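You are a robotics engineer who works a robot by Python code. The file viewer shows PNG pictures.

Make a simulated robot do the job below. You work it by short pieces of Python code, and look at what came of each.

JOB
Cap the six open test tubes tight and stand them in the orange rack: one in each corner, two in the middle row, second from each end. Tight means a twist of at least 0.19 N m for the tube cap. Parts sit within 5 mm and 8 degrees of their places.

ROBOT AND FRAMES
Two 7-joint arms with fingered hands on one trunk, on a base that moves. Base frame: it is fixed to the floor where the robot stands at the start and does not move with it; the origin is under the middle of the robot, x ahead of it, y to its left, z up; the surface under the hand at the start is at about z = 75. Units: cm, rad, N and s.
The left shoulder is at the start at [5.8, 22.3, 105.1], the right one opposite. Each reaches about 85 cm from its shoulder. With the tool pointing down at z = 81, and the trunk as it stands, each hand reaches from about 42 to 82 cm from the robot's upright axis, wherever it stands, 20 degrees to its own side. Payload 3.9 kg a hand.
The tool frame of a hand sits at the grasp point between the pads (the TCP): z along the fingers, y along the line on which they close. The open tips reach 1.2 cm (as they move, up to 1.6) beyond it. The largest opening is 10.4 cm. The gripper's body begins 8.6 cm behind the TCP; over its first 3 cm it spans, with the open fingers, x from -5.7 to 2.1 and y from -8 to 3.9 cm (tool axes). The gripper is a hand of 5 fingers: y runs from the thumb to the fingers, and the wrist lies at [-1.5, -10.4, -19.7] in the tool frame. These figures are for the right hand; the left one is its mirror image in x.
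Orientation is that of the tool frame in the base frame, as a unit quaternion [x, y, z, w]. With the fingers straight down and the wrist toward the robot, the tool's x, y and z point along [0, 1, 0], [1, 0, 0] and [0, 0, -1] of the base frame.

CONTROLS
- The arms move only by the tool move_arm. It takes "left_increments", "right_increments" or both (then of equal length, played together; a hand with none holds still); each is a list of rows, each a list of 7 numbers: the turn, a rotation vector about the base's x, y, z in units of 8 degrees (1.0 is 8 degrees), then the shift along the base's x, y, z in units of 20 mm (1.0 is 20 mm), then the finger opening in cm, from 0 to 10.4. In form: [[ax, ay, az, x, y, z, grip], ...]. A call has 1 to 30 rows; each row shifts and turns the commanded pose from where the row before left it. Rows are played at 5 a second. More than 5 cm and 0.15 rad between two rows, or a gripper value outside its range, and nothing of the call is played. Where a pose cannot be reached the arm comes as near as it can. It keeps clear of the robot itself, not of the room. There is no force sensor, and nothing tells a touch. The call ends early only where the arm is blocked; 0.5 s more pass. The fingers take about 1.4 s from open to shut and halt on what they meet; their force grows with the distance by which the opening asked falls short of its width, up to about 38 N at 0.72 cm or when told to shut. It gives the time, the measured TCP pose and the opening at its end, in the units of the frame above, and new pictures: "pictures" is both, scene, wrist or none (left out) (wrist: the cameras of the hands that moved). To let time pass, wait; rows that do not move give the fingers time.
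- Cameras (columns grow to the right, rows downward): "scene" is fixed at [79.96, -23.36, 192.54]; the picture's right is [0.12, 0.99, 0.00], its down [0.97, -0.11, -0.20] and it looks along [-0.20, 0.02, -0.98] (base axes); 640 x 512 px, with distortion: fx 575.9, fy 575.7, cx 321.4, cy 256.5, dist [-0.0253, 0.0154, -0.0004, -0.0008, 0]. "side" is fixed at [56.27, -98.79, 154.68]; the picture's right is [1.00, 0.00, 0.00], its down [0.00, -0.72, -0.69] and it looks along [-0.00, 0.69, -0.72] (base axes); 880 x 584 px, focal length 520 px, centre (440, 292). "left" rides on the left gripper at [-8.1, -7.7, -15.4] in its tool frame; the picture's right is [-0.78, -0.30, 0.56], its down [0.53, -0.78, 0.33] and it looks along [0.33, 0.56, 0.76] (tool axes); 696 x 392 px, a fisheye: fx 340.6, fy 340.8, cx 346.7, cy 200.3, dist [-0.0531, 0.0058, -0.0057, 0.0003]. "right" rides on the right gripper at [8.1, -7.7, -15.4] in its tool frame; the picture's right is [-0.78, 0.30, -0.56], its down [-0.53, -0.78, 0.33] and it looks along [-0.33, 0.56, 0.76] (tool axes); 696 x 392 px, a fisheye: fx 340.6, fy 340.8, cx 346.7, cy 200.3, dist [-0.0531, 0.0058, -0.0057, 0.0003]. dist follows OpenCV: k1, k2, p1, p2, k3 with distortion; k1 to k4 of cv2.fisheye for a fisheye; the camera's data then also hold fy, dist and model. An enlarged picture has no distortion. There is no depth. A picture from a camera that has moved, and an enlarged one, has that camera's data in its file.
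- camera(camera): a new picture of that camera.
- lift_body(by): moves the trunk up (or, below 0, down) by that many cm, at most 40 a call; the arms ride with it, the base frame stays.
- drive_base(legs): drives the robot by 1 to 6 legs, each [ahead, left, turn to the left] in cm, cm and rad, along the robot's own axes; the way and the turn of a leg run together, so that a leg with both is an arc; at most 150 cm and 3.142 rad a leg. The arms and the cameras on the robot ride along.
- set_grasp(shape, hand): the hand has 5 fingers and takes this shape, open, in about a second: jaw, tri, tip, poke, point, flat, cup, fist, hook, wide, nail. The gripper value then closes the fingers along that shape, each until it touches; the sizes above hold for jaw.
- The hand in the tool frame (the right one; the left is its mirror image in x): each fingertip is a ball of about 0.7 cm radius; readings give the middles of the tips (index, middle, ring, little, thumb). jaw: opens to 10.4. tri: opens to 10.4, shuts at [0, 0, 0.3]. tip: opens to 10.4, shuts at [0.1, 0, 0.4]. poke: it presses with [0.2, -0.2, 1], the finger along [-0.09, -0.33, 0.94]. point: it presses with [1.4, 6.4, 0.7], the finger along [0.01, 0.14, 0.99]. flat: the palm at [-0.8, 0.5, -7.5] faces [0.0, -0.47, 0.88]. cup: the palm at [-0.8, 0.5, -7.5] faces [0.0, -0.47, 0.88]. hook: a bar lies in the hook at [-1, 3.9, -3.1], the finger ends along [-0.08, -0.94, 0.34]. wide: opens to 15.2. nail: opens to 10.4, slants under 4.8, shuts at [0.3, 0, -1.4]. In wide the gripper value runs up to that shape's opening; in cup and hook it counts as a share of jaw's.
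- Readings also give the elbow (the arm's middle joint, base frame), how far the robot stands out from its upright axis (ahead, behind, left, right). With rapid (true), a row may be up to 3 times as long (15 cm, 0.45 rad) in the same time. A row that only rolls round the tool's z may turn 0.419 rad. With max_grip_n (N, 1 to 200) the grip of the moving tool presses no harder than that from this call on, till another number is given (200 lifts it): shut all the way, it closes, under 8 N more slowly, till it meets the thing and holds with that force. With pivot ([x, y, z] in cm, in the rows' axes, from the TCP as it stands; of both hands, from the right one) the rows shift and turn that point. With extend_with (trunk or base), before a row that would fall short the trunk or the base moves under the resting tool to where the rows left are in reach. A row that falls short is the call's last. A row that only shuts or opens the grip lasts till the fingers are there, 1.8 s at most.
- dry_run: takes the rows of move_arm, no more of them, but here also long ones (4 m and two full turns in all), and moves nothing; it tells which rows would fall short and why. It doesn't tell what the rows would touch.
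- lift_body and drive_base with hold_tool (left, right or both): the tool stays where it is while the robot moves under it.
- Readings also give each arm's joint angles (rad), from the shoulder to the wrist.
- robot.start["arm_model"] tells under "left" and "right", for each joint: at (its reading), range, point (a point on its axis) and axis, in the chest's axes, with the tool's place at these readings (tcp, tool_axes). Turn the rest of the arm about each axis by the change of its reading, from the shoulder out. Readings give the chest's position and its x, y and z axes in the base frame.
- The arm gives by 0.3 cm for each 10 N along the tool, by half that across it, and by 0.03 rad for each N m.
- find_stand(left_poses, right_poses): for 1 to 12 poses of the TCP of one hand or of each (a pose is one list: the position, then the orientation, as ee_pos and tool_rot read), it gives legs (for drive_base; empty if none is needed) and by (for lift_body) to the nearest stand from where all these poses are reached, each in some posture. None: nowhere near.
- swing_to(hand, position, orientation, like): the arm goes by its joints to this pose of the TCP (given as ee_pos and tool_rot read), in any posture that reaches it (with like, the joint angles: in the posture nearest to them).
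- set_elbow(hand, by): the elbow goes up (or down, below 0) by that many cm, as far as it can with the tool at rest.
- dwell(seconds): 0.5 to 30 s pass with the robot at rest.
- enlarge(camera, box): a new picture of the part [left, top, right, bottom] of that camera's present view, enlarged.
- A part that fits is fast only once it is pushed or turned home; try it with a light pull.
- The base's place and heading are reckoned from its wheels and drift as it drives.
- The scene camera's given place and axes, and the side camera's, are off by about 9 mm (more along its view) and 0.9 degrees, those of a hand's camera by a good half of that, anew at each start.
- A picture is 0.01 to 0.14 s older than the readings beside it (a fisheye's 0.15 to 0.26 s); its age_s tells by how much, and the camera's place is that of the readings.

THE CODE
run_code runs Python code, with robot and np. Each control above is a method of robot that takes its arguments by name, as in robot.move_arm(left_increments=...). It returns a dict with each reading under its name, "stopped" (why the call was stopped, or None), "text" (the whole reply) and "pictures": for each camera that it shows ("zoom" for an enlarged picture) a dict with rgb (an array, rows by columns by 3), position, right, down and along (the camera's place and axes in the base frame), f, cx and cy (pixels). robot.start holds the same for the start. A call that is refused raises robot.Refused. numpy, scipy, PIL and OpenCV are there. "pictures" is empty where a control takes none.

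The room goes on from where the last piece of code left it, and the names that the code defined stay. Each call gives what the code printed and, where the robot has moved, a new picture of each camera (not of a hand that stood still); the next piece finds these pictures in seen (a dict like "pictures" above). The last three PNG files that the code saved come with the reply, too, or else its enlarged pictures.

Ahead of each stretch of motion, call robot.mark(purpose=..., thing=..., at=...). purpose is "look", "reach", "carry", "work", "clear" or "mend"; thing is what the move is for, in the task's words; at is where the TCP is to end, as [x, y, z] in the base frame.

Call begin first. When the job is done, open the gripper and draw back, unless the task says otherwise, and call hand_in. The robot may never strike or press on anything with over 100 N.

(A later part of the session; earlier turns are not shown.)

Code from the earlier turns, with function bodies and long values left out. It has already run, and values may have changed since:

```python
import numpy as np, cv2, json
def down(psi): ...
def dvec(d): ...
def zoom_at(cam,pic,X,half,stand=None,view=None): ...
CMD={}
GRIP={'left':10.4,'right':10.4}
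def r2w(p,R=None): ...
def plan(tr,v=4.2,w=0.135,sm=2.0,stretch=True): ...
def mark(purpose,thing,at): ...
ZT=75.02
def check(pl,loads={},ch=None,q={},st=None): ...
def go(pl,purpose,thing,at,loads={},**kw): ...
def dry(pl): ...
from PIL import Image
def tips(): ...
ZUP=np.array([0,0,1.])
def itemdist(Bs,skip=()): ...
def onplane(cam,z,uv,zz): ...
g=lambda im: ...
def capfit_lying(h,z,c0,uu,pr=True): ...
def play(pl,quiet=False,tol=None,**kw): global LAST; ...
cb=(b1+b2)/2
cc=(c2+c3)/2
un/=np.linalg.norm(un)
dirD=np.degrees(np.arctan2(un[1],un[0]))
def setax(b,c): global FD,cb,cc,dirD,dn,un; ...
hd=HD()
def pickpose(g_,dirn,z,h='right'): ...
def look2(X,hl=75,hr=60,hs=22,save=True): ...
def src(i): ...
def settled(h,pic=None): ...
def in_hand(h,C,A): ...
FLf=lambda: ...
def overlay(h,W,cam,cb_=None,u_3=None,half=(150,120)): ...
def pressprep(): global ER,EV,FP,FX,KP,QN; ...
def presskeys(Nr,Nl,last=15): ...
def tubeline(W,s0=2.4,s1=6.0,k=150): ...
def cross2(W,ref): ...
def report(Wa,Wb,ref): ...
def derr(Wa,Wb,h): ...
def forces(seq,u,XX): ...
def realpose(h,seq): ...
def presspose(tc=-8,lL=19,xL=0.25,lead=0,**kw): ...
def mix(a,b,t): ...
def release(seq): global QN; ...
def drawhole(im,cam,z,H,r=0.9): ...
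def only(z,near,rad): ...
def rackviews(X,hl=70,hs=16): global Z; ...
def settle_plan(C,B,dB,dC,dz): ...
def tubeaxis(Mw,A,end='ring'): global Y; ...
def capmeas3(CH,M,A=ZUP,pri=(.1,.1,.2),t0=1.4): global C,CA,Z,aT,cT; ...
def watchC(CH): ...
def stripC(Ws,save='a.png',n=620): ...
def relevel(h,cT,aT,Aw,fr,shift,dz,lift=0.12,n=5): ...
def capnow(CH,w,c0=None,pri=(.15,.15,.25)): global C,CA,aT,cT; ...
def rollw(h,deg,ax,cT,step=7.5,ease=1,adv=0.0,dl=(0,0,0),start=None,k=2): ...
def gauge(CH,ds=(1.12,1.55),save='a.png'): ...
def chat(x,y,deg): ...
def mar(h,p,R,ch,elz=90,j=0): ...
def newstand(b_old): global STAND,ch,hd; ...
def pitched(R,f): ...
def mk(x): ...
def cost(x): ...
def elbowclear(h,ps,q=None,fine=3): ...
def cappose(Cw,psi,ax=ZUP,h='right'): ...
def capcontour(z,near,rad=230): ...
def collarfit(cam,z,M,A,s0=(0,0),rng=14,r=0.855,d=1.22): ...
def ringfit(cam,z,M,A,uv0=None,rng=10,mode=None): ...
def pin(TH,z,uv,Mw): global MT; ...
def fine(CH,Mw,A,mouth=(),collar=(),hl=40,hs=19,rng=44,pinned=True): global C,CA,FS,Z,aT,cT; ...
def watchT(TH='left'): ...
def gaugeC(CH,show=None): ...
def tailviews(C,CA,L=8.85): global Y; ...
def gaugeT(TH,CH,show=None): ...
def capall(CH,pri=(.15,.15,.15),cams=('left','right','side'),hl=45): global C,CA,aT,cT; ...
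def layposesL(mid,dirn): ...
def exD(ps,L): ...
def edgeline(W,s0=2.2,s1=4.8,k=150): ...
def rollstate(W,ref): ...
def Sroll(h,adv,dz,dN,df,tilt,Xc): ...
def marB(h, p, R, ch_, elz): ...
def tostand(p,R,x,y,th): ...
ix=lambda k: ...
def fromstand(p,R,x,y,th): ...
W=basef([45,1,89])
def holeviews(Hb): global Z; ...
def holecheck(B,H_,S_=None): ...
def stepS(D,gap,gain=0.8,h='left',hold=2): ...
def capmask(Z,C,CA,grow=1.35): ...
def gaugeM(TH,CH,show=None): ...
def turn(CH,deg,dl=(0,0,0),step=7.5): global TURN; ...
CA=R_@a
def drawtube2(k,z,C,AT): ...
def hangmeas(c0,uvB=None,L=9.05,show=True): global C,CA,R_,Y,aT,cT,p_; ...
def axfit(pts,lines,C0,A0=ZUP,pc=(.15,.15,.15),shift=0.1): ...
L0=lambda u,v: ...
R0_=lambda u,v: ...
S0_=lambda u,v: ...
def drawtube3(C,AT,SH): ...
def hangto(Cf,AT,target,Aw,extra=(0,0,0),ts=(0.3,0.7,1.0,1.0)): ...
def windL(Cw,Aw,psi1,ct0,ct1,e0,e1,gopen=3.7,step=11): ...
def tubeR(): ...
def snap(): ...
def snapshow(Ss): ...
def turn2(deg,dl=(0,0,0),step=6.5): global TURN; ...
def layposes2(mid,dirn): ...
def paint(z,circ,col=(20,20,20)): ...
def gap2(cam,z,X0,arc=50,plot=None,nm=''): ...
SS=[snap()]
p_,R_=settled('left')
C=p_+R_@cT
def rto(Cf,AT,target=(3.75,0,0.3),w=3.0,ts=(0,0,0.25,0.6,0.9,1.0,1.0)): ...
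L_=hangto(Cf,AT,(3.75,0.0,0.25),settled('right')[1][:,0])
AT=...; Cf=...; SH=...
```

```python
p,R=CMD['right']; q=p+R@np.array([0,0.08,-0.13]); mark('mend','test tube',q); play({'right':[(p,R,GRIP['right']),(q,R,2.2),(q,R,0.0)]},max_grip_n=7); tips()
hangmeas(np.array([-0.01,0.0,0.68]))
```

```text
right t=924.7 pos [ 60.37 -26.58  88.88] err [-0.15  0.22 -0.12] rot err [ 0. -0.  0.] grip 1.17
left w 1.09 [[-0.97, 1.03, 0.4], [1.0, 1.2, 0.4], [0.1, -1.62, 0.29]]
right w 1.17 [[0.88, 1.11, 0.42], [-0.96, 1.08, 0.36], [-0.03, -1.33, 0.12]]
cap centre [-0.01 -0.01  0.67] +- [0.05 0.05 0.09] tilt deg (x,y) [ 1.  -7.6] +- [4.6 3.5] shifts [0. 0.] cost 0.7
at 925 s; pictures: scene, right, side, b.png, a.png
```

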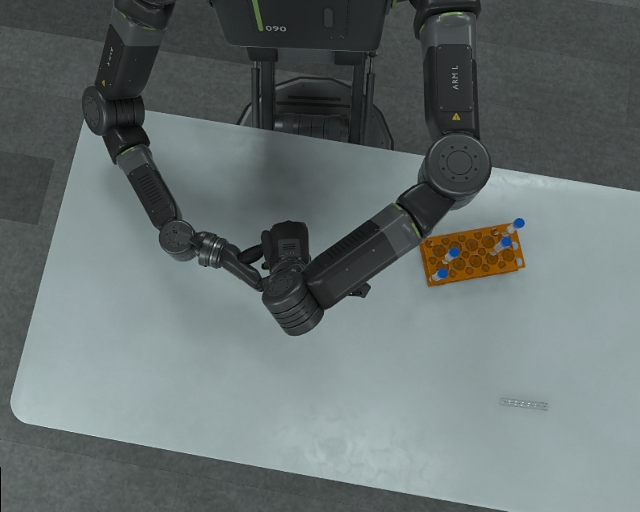

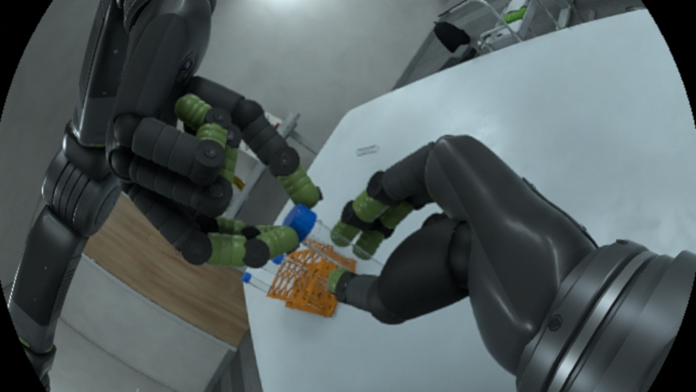

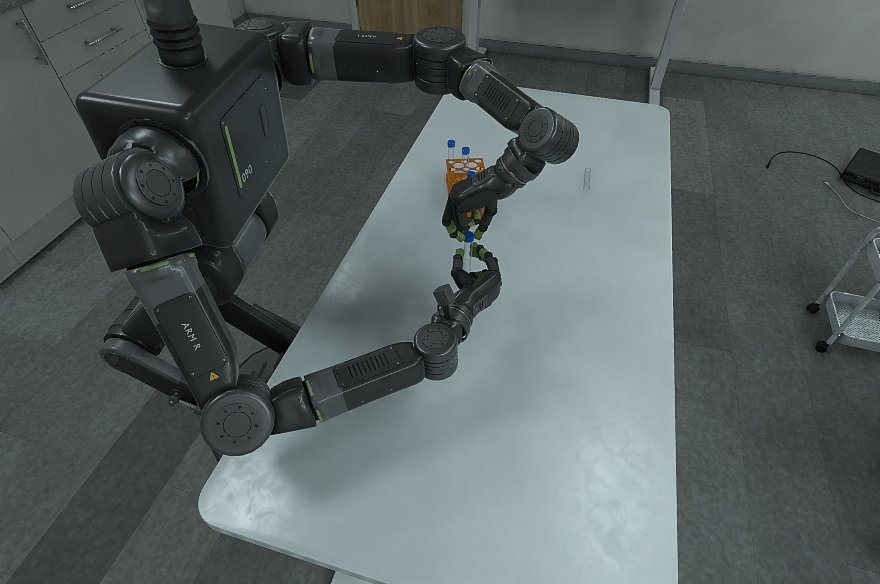

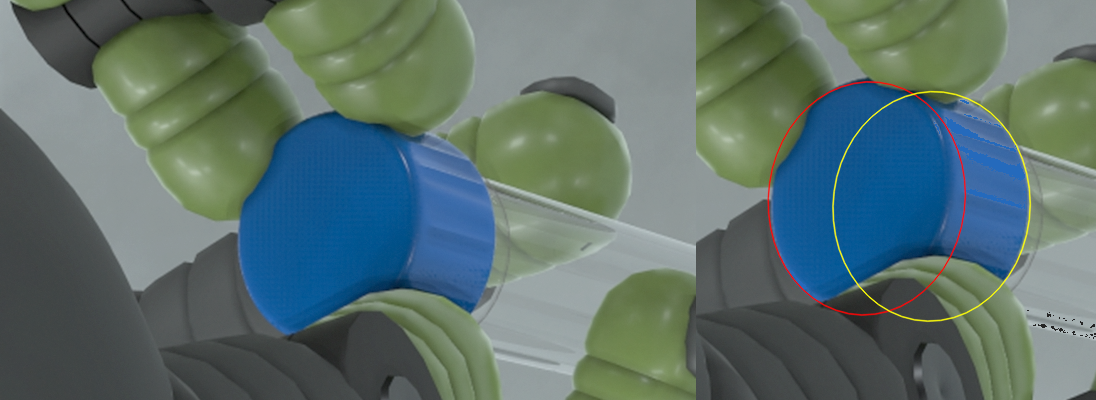

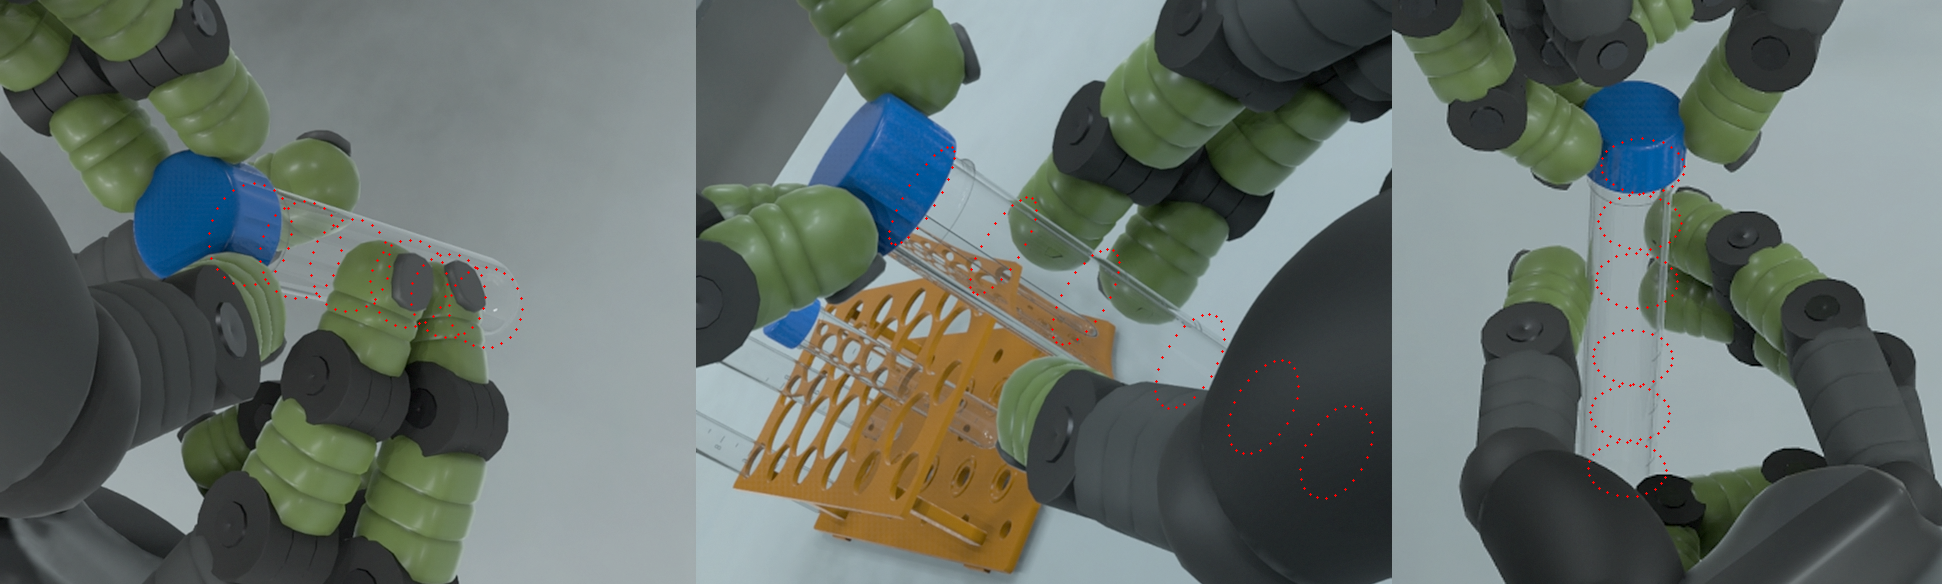

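```python
Cf,AT,SH=axfit([('left',L0(482,305),9.0)],[('side',S0_(1629,200)),('side',S0_(1621,330)),('side',S0_(1614,440)),('right',R0_(938,212)),('right',R0_(1085,303)),('left',L0(286,241))],C); x_,a_=in_hand('right',Cf,AT)
Cw=(Cf+C)/2; AX=AT*0.5+ZUP*0.5; AX/=np.linalg.norm(AX); e0=settled('left')[0]-r2w(CMD['left'][0]); print(Cw,e0)
L_=windL(Cw,AX,27,np.array([-0.01,0.0,0.67]),np.array([0.0,0.05,0.35]),np.array([0.2,0.11,0.25]),np.array([0.07,0.12,0.24]),step=10); Bs=check({'left':L_}); d_=dry({'left':L_})
```

```text
cap [ 60.56 -26.6   92.83] axis [0.3 0.5] shifts [ 0.   0.1 -0.3  0.4 -8.  -0.4] resid [-0.4  0.2 -0.8  0.1  0.1 -0.1  0.1 -1.6 -0.1 -0.3 -0.6 -0.2  0.2  0.6  0.1 -0.  -0.1]
tube in right [ 0.   -0.03  0.17] axis [1.   0.01 0.01] cap at x=4.01
[ 60.59 -26.62  92.89] [0.22 0.12 0.37]
left: arm-table 31.5 hand-table 16.8 rack 22.0(row 5) joint margin 0.17(j6) maxdq 0.36 ikerr 0.000 end q [ 1.97  0.15 -1.93  1.87  1.26 -1.55  2.2 ] elbow [ 54.  -0. 123.]
left-right clearance [1.4 1.2 1.2 1.3 1.4 1.5 1.6 1.7 1.7 1.8 2.  2.1 2.1 2.  1.7 1.4 1.2 1.1 1.  1.  1.1 1.1 1.  1.  1.  1. ]
rows 25 | every row is in reach
at 925 s; pictures: scene, side
```

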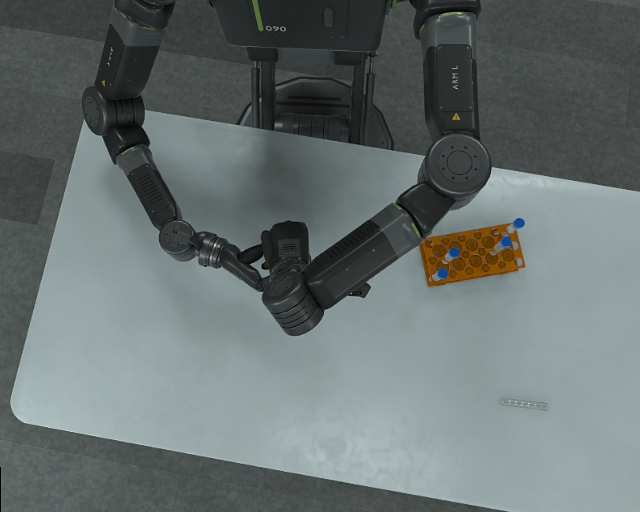

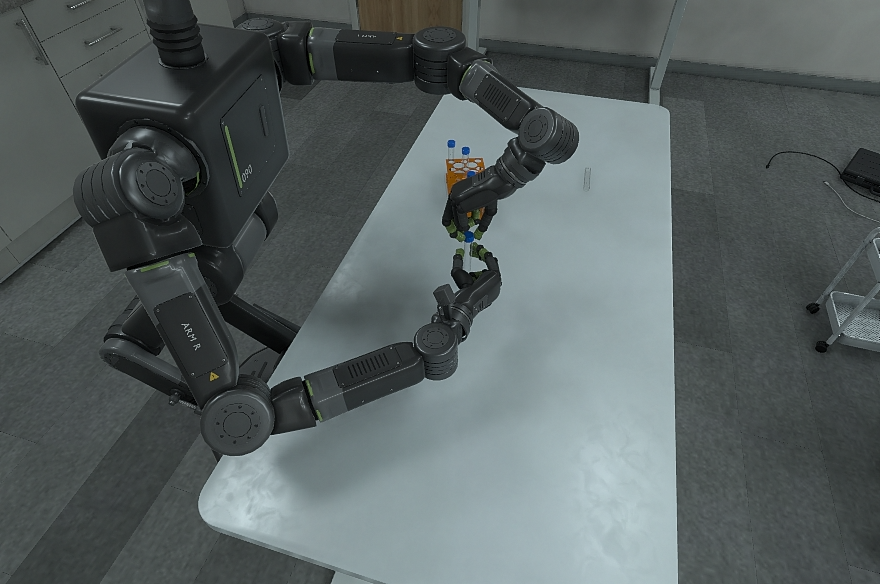

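```python
go({'left':L_},'reach','tube cap',L_[-1][0]); tips()
cT=np.array([0,0.05,0.35]); aT=np.array([0,0,-1.]); capall('left',pri=(.25,.25,.25)); tailviews(C,CA); x_,a_=in_hand('right',C,CA); sh=[]
try: gaugeT('right','left',sh)
except Exception as e: print(e)
```

```text
rows 25 | every row is in reach
left t=931.1 pos [ 60.3  -26.68  93.21] err [ 0.07 -0.03  0.21] rot err [0. 0. 0.] grip 3.20
left w 3.20 [[-0.76, 2.3, 0.39], [0.94, 2.13, 0.39], [0.07, -2.35, 0.33]]
right w 0.02 [[0.79, 0.18, 0.28], [-0.95, 0.34, 0.43], [-0.15, -0.57, 0.28]]
cap centre [0.01 0.03 0.36] +- [0.24 0.2  0.19] tilt deg (x,y) [22.2 -6.6] +- [29.3 14.3] shifts [0.01 0.02] cost 866.8
[ 60.56 -26.7   93.  ] [-12.01  17.64]
left [0. 0.] right [15.1  8.4] side [0. 0.] tube in right [ 0.    0.54 -1.42] axis [ 0.93 -0.13  0.35] cap at x=4.17
cannot unpack non-iterable NoneType object
at 936 s; pictures: scene, right, left, side, b.png, a.png
```

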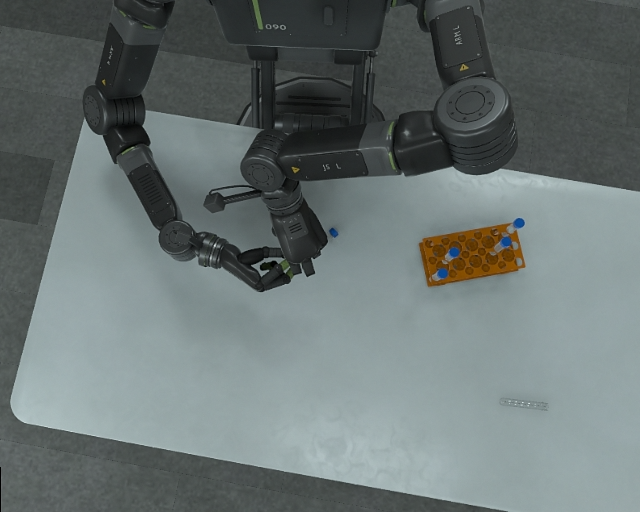

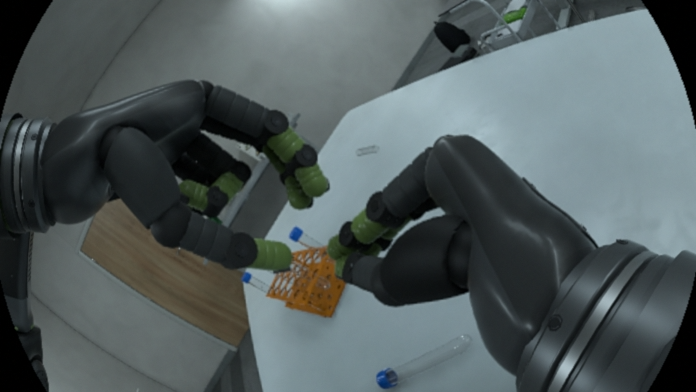

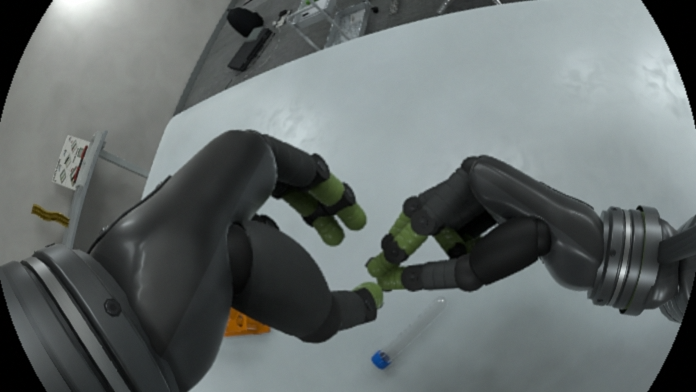

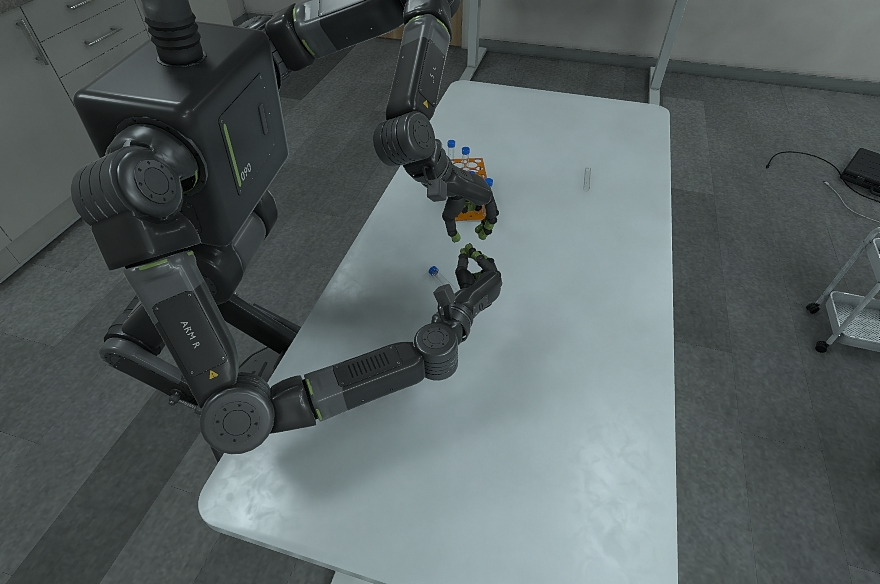

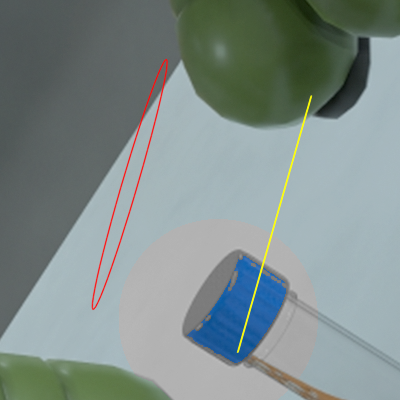

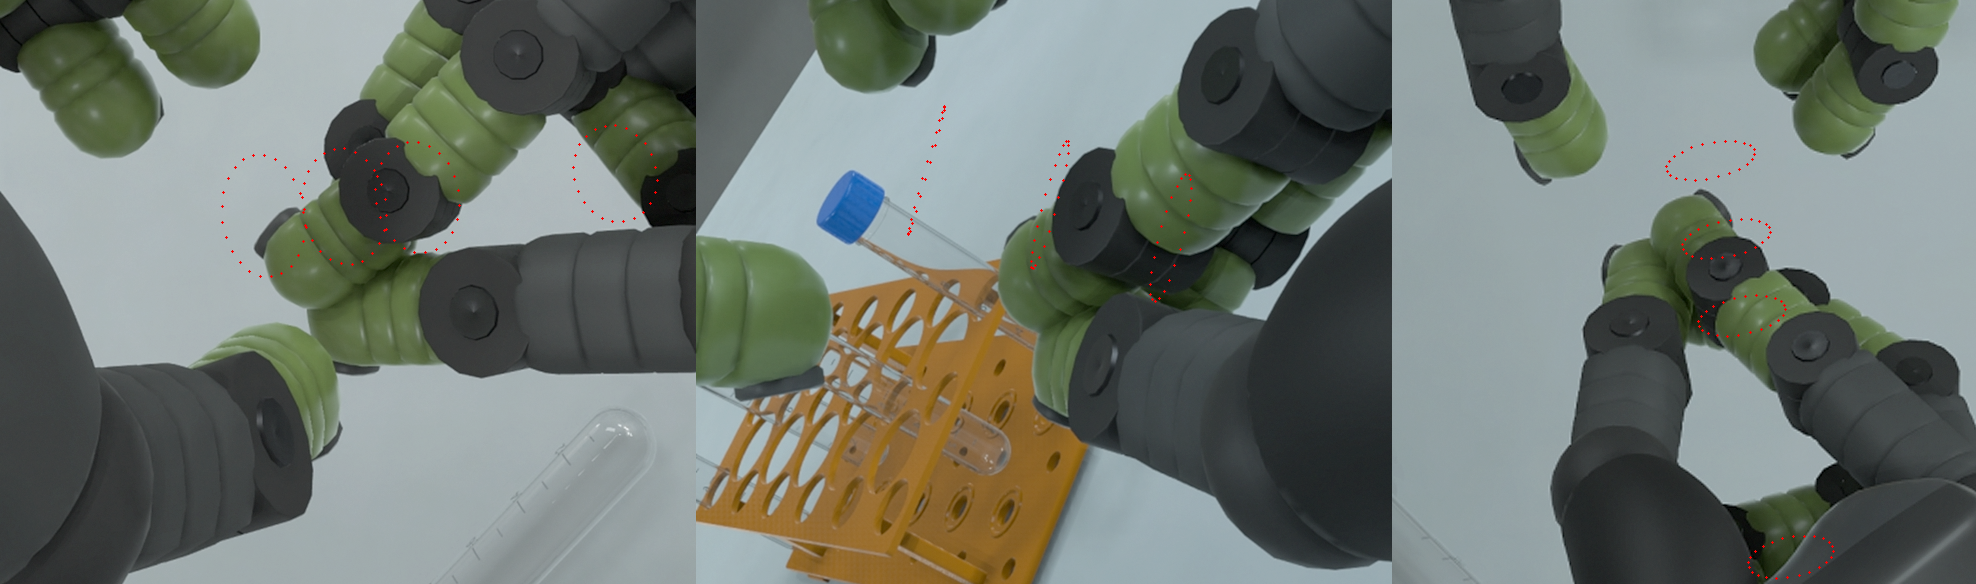

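```python
for s in SS:
    r=s['rd']; print(round(r['right_grip_width'],2),np.array(r['right_fingertips'])[[0,1,4]].tolist())
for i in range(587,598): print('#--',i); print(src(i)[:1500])
Image.fromarray(np.hstack([g(SS[0]['R']['rgb']),g(SS[2]['R']['rgb'])])).save('a.png')
```

```text
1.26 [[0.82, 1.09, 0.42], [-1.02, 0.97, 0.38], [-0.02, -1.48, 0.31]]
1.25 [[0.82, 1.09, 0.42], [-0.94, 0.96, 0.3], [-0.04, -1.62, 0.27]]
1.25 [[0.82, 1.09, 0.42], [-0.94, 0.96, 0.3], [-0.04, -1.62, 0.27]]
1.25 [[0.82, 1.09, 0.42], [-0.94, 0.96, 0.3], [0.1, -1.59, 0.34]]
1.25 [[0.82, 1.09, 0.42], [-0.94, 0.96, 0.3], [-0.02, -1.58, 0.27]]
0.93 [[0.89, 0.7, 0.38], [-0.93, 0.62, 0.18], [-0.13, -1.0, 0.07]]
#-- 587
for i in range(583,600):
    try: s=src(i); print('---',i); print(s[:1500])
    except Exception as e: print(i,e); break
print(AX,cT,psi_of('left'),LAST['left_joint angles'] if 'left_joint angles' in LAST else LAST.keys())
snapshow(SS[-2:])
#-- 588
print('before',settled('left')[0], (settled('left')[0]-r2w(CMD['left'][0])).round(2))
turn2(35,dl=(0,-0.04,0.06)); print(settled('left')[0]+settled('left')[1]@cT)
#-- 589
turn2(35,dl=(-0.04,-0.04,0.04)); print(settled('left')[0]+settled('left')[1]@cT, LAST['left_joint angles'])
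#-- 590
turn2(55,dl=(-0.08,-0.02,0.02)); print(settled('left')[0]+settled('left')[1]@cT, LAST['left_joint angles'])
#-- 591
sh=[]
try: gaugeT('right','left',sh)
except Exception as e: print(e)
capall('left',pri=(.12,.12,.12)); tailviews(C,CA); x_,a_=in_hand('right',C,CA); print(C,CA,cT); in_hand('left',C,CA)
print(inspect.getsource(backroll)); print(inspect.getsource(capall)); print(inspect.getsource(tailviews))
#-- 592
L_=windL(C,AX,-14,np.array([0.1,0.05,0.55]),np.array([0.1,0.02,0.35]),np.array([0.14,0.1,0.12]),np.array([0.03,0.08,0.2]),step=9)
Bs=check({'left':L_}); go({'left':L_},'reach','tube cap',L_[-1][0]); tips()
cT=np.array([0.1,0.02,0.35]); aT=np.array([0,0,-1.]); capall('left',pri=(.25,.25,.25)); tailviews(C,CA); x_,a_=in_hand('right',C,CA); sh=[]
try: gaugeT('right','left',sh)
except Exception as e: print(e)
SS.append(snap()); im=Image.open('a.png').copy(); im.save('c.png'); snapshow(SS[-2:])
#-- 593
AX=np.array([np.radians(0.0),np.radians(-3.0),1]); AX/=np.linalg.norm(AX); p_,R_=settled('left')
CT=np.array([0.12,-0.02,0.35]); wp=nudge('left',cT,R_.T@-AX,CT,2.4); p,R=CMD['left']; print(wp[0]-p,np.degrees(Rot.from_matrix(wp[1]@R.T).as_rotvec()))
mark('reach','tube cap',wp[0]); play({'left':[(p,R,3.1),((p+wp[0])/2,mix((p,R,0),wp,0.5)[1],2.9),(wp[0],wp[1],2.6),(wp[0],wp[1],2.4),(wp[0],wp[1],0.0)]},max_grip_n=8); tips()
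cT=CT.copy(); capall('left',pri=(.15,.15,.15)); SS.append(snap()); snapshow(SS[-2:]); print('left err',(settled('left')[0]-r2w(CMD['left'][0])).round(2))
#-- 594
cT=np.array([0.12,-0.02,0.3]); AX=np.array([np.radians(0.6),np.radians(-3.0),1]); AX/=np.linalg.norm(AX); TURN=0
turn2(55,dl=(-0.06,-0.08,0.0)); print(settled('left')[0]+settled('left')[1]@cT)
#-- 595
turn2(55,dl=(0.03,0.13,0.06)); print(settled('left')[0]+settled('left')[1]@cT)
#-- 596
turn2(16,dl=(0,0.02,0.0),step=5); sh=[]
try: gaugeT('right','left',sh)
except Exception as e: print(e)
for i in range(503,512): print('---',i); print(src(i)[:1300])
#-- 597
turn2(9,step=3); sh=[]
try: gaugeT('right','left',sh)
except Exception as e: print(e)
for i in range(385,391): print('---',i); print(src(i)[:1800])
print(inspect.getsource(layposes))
at 936 s; pictures: a.png
```

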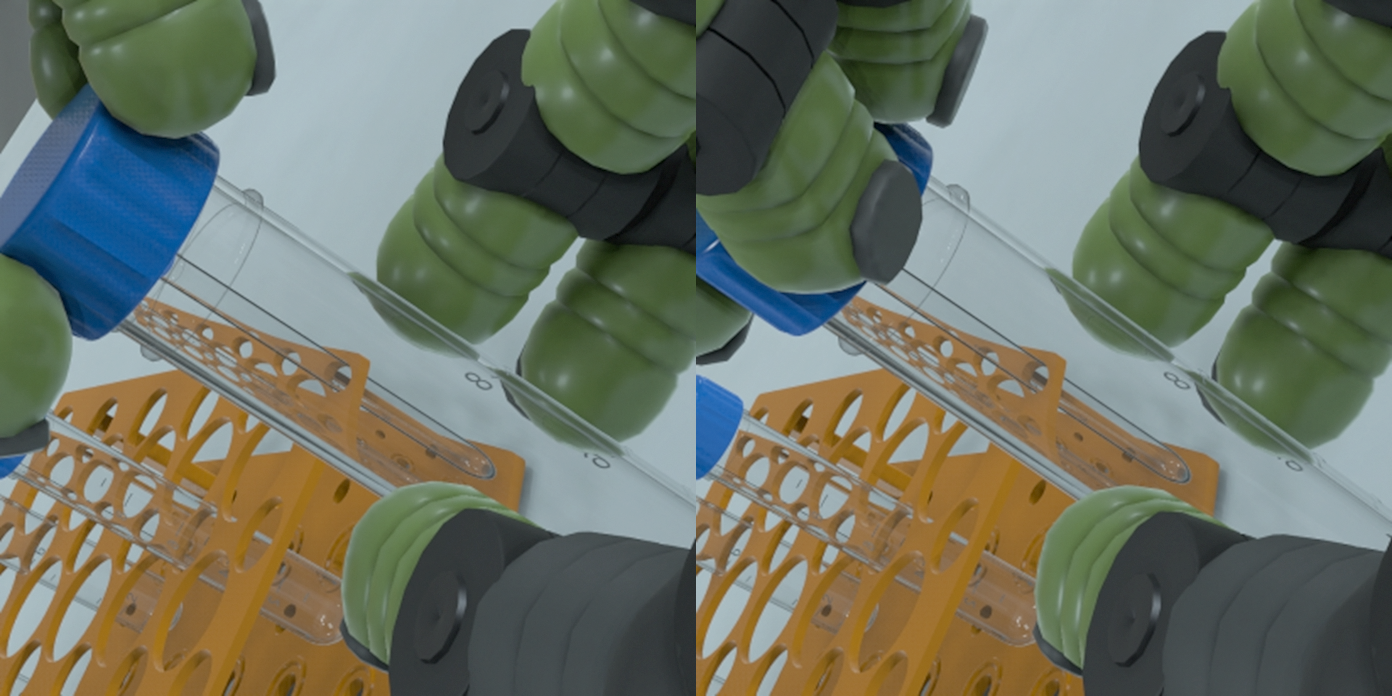

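```python
r=robot.camera(camera='right')['pictures']['right']; l=robot.camera(camera='left')['pictures']['left']
c0=onplane('right',r,(387,378),ZT+0.98); t0=onplane('right',r,(463,342),ZT+0.775); print(c0,t0,onplane('left',l,(380,360),ZT+0.98),onplane('left',l,(440,302),ZT+0.775))
Z=look2((c0+t0)/2,hl=60,hr=60,hs=20)
```

```text
[ 54.   -18.81  76.  ] [ 59.24 -25.78  75.8 ] [ 53.96 -18.56  76.  ] [ 59.41 -25.79  75.8 ]
at 939 s; pictures: a.png, b.png
```

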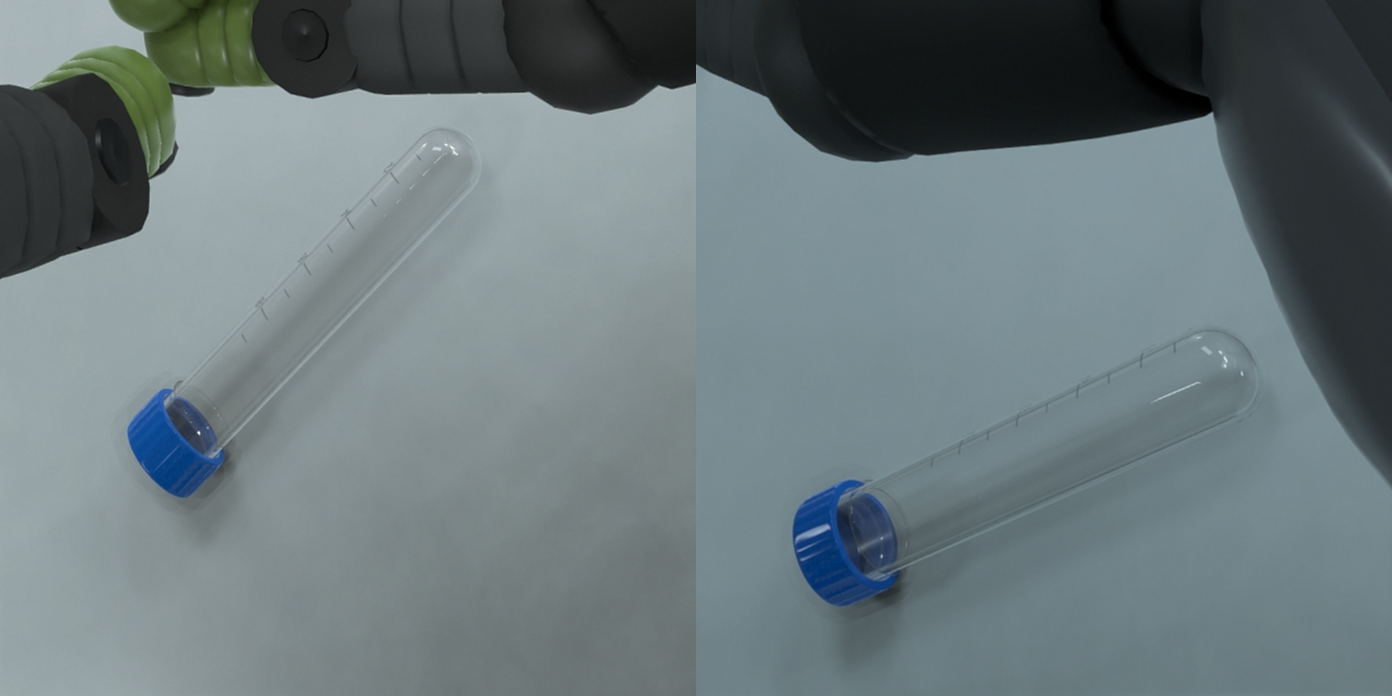

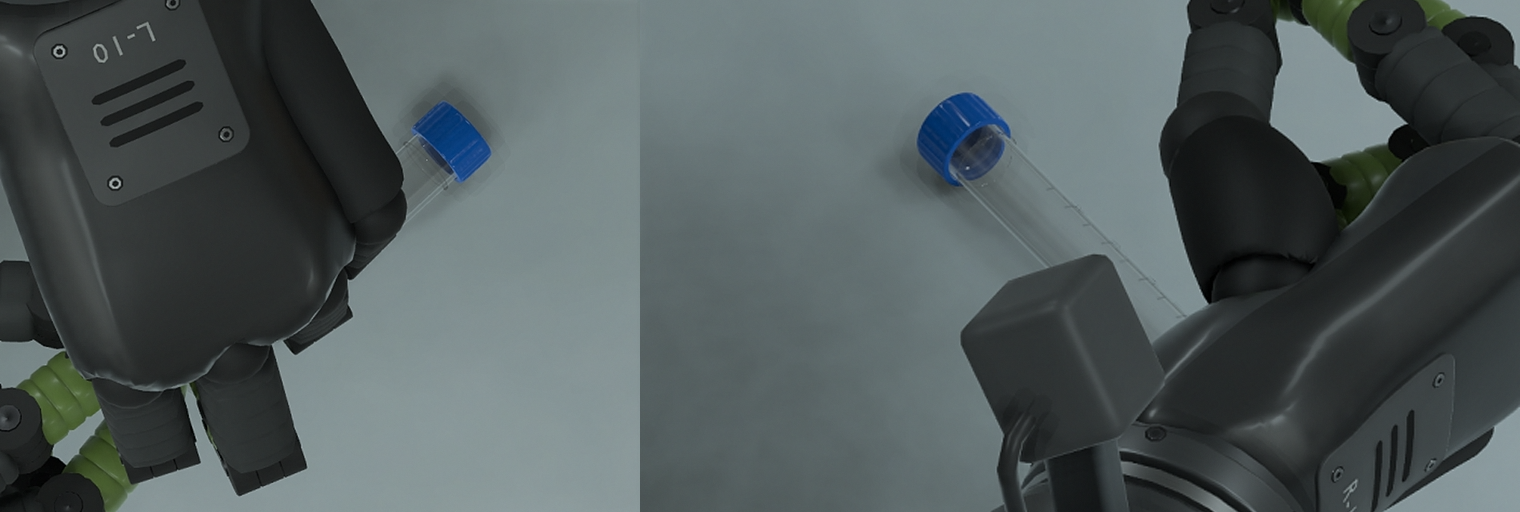

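```python
def lyingB():
    global Z
    Z=look2((c0+t0)/2,hl=60,hr=60,hs=20); u=(c0-t0)*[1,1,0]; u/=np.linalg.norm(u)
    return [capfit_lying(k,Z[k],c0,u)[:2] for k in('left','right','scene','side')]
Z0=Z; u=(c0-t0)*[1,1,0]; u/=np.linalg.norm(u); o0=[capfit_lying(k,Z0[k],c0,u)[:2] for k in('left','right','scene','side')]
o1=lyingB()
```

```text
left cap [ 54.   -18.66  75.99] dir 127.1 cost 10.5
right cap [ 53.97 -18.82  75.99] dir 126.1 cost 20.7
scene cap [ 53.82 -18.55  75.99] dir 127.2 cost 5.3
side cap [ 53.81 -18.53  75.99] dir 127.9 cost 9.5
left cap [ 54.   -18.66  75.99] dir 127.5 cost 12.4
right cap [ 53.96 -18.82  75.99] dir 127.7 cost 19.5
scene cap [ 53.82 -18.54  75.99] dir 127.2 cost 6.3
side cap [ 53.81 -18.53  75.99] dir 128.0 cost 9.8
at 942 s; pictures: a.png, b.png
```

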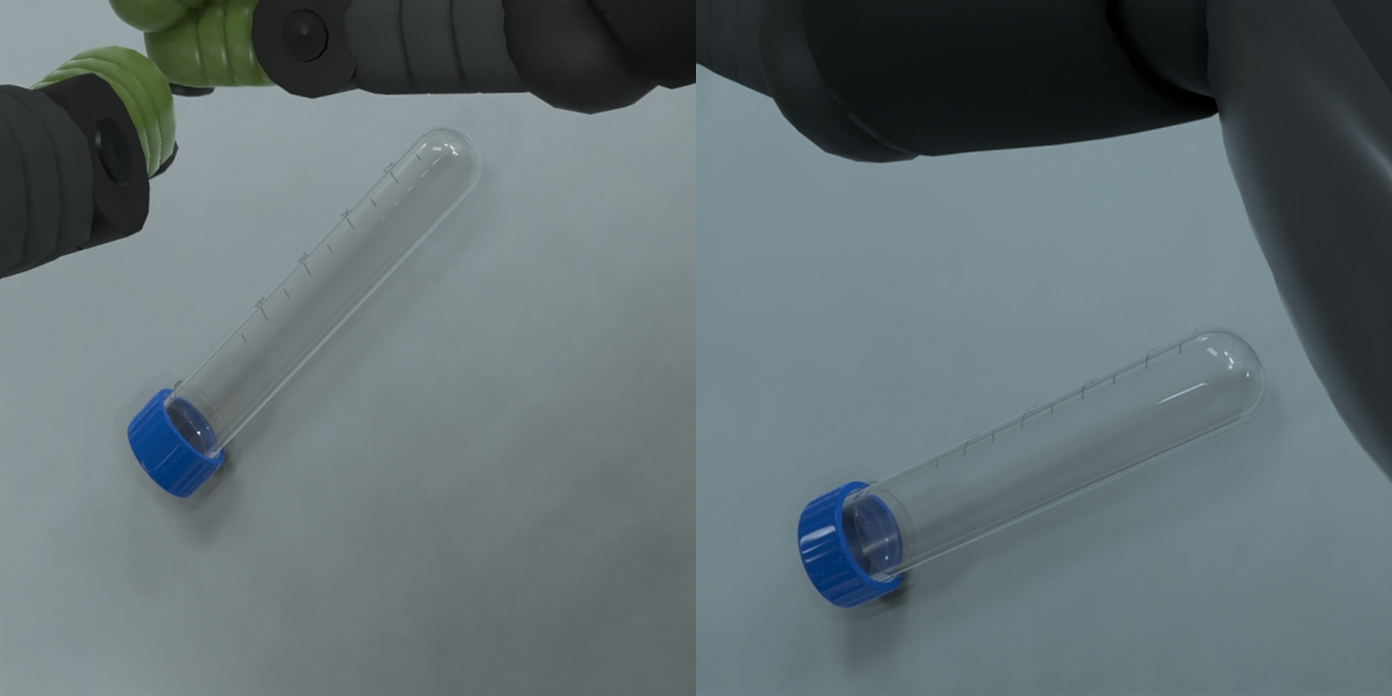

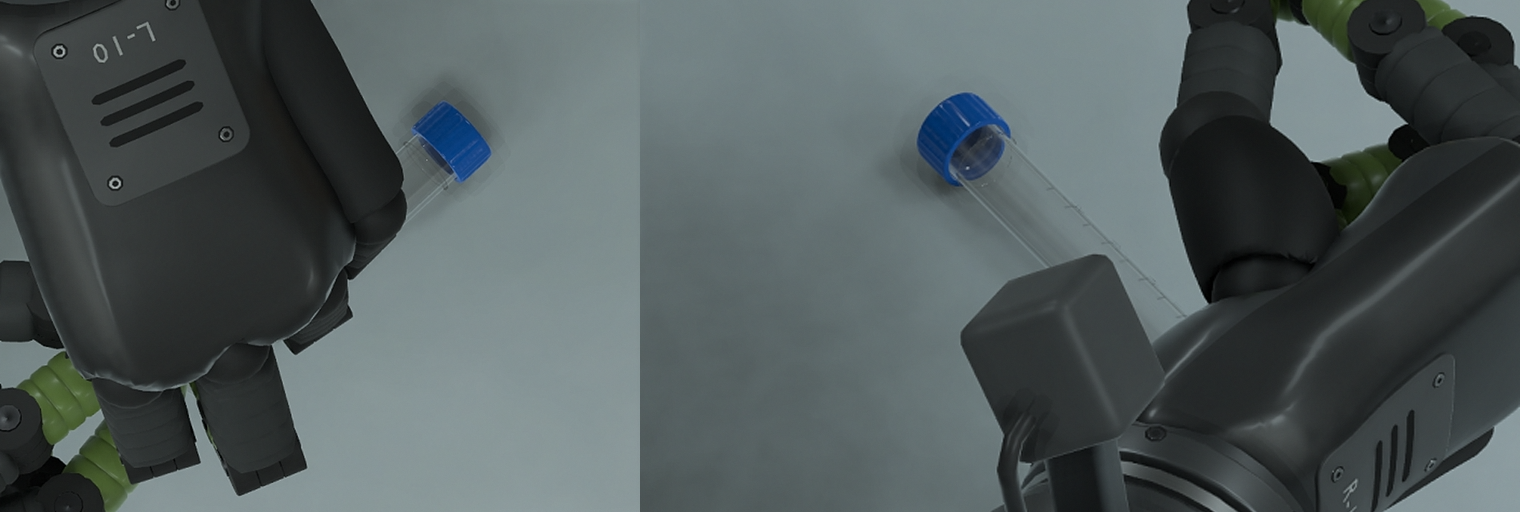

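```python
bL=onplane('left',Z['left'],(440,168),ZT+0.775); bR=onplane('right',Z['right'],(1218-696,377),ZT+0.775); print(bL,bR)
cB=np.array([53.93,-18.68,76.0]); setax((bL+bR)/2,cB)
pg,Rg=pickpose(cb+un*5.05,dirD,76.25); pg=pg+[-0.03,0,0.08]
pr0,Rr0=CMD['right']; pl0,Rl0=CMD['left']
res=[]
for off,up,ps in((16,7,0),(18,8,-20),(20,8,-30)):
    wait=W+dvec(hd+90)*off+dvec(hd)*3+ZUP*(4+up)
    pl=plan({'left':[(pl0+ZUP*2.5+dvec(hd+90)*1.5,Rl0,3.7,2),(wait,down(hd+ps),3.7,7)],'right':[(pr0,Rr0,3.0,3),(pr0-Rr0[:,2]*1.0,Rr0,3.6,2),(pg+ZUP*6,Rg,3.6),(pg+ZUP*2.6,Rg,3.6,2)]},sm=2,stretch=False)
    print(off,up,ps); Bs=check(pl); itemdist(Bs); res.append(pl)
```

```text
[ 59.17 -25.69  75.8 ] [ 59.17 -25.88  75.8 ]
tail [ 59.17 -25.78] cap [ 53.93 -18.68] len 8.83 dir 126.4
16 7 0
left: arm-table 33.2 hand-table 16.8 rack 16.8(row 11) joint margin 0.42(j4) maxdq 0.14 ikerr 0.000 end q [ 2.2   0.81 -2.05  2.09  1.23 -1.14  1.38] elbow [ 46.  20. 126.]
right: arm-table 6.4 hand-table 2.8 rack 16.1(row 21) joint margin 0.53(j4) maxdq 0.17 ikerr 0.000 end q [ 1.03  0.41 -1.42  1.94  0.59 -1.15  0.74] elbow [ 38. -58.  97.]
left-right clearance [ 1.   1.4  2.5  3.8  5.1  6.9  8.9 10.8 12.7 14.5 15.5 15.5 15.1 14.6 13.6 13.2 12.4 11.7 11.5 12.3 13.1 13.4]
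left to loose parts 38.6 (row 11)
right to loose parts 42.9 (row 21)
18 8 -20
left: arm-table 33.2 hand-table 16.8 rack 16.3(row 11) joint margin 0.41(j4) maxdq 0.24 ikerr 0.000 end q [ 2.21  0.95 -2.05  2.05  1.4  -0.95  0.83] elbow [ 44.  24. 124.]
right: arm-table 6.4 hand-table 2.8 rack 16.1(row 21) joint margin 0.53(j4) maxdq 0.17 ikerr 0.000 end q [ 1.03  0.41 -1.42  1.94  0.59 -1.15  0.74] elbow [ 38. -58.  97.]
left-right clearance [ 1.   1.4  2.5  3.8  5.3  7.3  9.5 11.7 13.8 15.7 16.9 16.9 16.5 16.2 15.6 15.  14.5 14.  14.1 14.9 15.7 15.9]
left to loose parts 38.5 (row 11)
right to loose parts 42.9 (row 21)
20 8 -30
left: arm-table 33.2 hand-table 16.8 rack 15.3(row 12) joint margin 0.40(j4) maxdq 0.29 ikerr 0.000 end q [ 2.21  1.03 -2.05  2.    1.56 -0.88  0.47] elbow [ 42.  26. 123.]
right: arm-table 6.4 hand-table 2.8 rack 16.1(row 21) joint margin 0.53(j4) maxdq 0.17 ikerr 0.000 end q [ 1.03  0.41 -1.42  1.94  0.59 -1.15  0.74] elbow [ 38. -58.  97.]
left-right clearance [ 1.   1.4  2.5  3.8  5.3  7.3  9.6 11.8 14.  16.  17.7 18.2 17.7 17.4 16.9 16.2 15.7 15.1 15.1 15.8 16.6 16.8]
left to loose parts 37.6 (row 12)
right to loose parts 42.9 (row 21)
at 942 s; pictures: none, as the robot has not moved
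```

```python
wait=W+dvec(hd+90)*13+dvec(hd)*3+ZUP*9
pl=plan({'left':[(pl0+ZUP*2.5+dvec(hd+90)*1.5,Rl0,3.7,2),(wait,down(hd+20),3.7,6)],'right':[(pr0,Rr0,3.0,2),(pr0-Rr0[:,2]*1.0,Rr0,3.6,2),(pg+ZUP*5,Rg,3.6),(pg+ZUP*1.6,Rg,3.4,2)]},sm=2,stretch=False)
Bs=check(pl); dd=[(np.linalg.norm(np.vstack(l)[:,None,:3]-np.vstack(r_)[None,:,:3],axis=2)-np.vstack(l)[:,None,3]-np.vstack(r_)[None,:,3]).min() for l,r_ in zip(Bs['left'],Bs['right'])]
assert min(dd[6:])>4
go(pl,'mend','test tube',pg); p_,R_=settled('right'); print(p_,R_.T@(cb+un*5.05+ZUP*0.11-p_))
z=zoom_at('right',robot.camera(camera='right')['pictures']['right'],cb+un*5,70); Image.fromarray(g(z['rgb'])).save('a.png'); c4,a4,_=capfit_lying('right',z,cc,un); print(R_.T@(c4-p_),R_.T@a4)
```

```text
left: arm-table 33.2 hand-table 16.8 rack 16.6(row 10) joint margin 0.47(j4) maxdq 0.07 ikerr 0.000 end q [ 2.15  0.59 -2.05  2.04  1.23 -1.35  1.84] elbow [ 50.  14. 127.]
right: arm-table 6.4 hand-table 1.8 rack 16.1(row 21) joint margin 0.54(j4) maxdq 0.17 ikerr 0.000 end q [ 1.01  0.41 -1.42  1.92  0.57 -1.13  0.73] elbow [ 38. -58.  96.]
left-right clearance [ 1.   1.4  2.5  3.7  5.   6.7  8.1  9.5 11.1 12.2 12.1 11.6 11.1 10.4  9.5  8.9  8.2  8.1  8.9 10.  10.4 10.4]
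rows 21 | every row is in reach
left t=949.7 pos [ 65.48 -14.08  98.17] err [ 0.29 -0.15  0.17] rot err [ 0.  0. -0.] grip 3.68
right t=949.7 pos [ 55.95 -21.46  77.68] err [-0.08  0.06 -0.25] rot err [0.   0.01 0.  ] grip 3.45
[ 56.19 -21.52  77.76] [-0.15 -0.16  1.85]
right cap [ 54.03 -18.81  75.99] dir 127.7 cost 26.3
[ 3.46 -0.15  1.78] [ 1.   -0.02  0.  ]
at 950 s; pictures: scene, right, left, side, a.png
```

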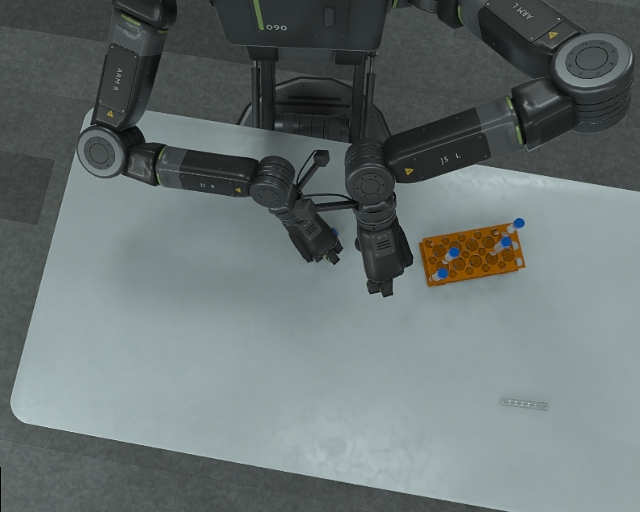

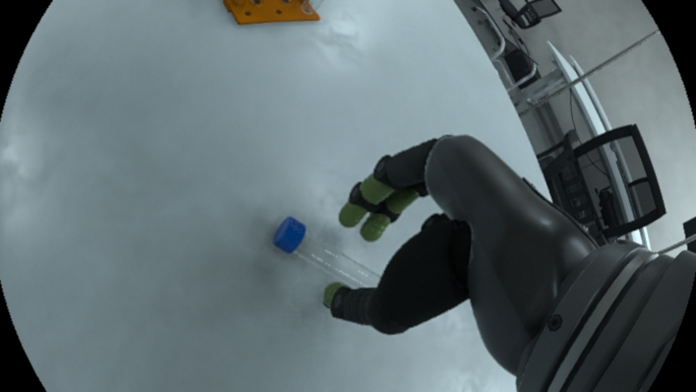

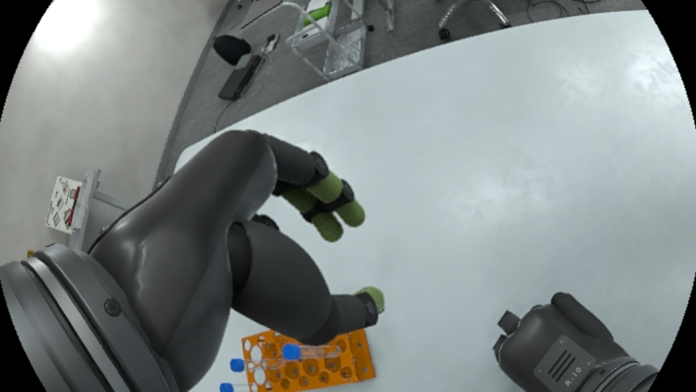

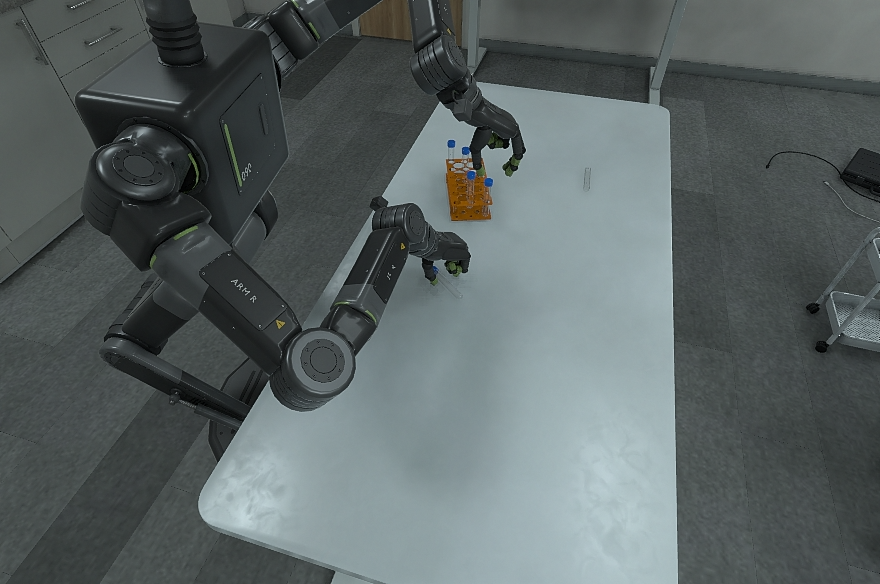

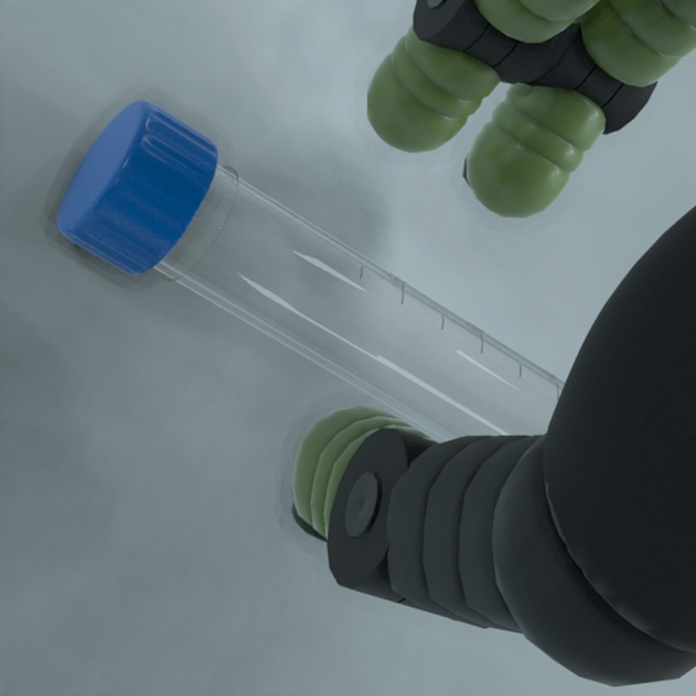

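```python
p,R=CMD['right']; q=p+R@np.array([-0.35,-0.02,0])-ZUP*1.55
mark('mend','test tube',q); play({'right':[(p,R,3.4),(q+ZUP*1.0,R,3.2),(q+ZUP*0.3,R,3.0),(q,R,3.0)]}); p_,R_=settled('right'); print(p_,R_.T@(cb+un*4.7+ZUP*0.11-p_))
z=zoom_at('right',robot.camera(camera='right')['pictures']['right'],cb+un*6,60); c4,a4,_=capfit_lying('right',z,cc,un); print(R_.T@(c4-p_),R_.T@a4); T0=tubeR(); Image.fromarray(np.hstack([g(SS[0]['R']['rgb']),g(T0['rgb'])])).save('a.png')
```

```text
right t=950.8 pos [ 56.1  -21.75  76.28] err [-0.13  0.06 -0.1 ] rot err [0.   0.01 0.  ] grip 2.96
[ 56.37 -21.87  76.26] [-0.11 -0.08  0.35]
right cap [ 54.04 -18.75  75.99] dir 127.6 cost 31.5
[ 3.89 -0.02  0.28] [ 1.   -0.02  0.  ]
at 951 s; pictures: scene, right, side, a.png
```

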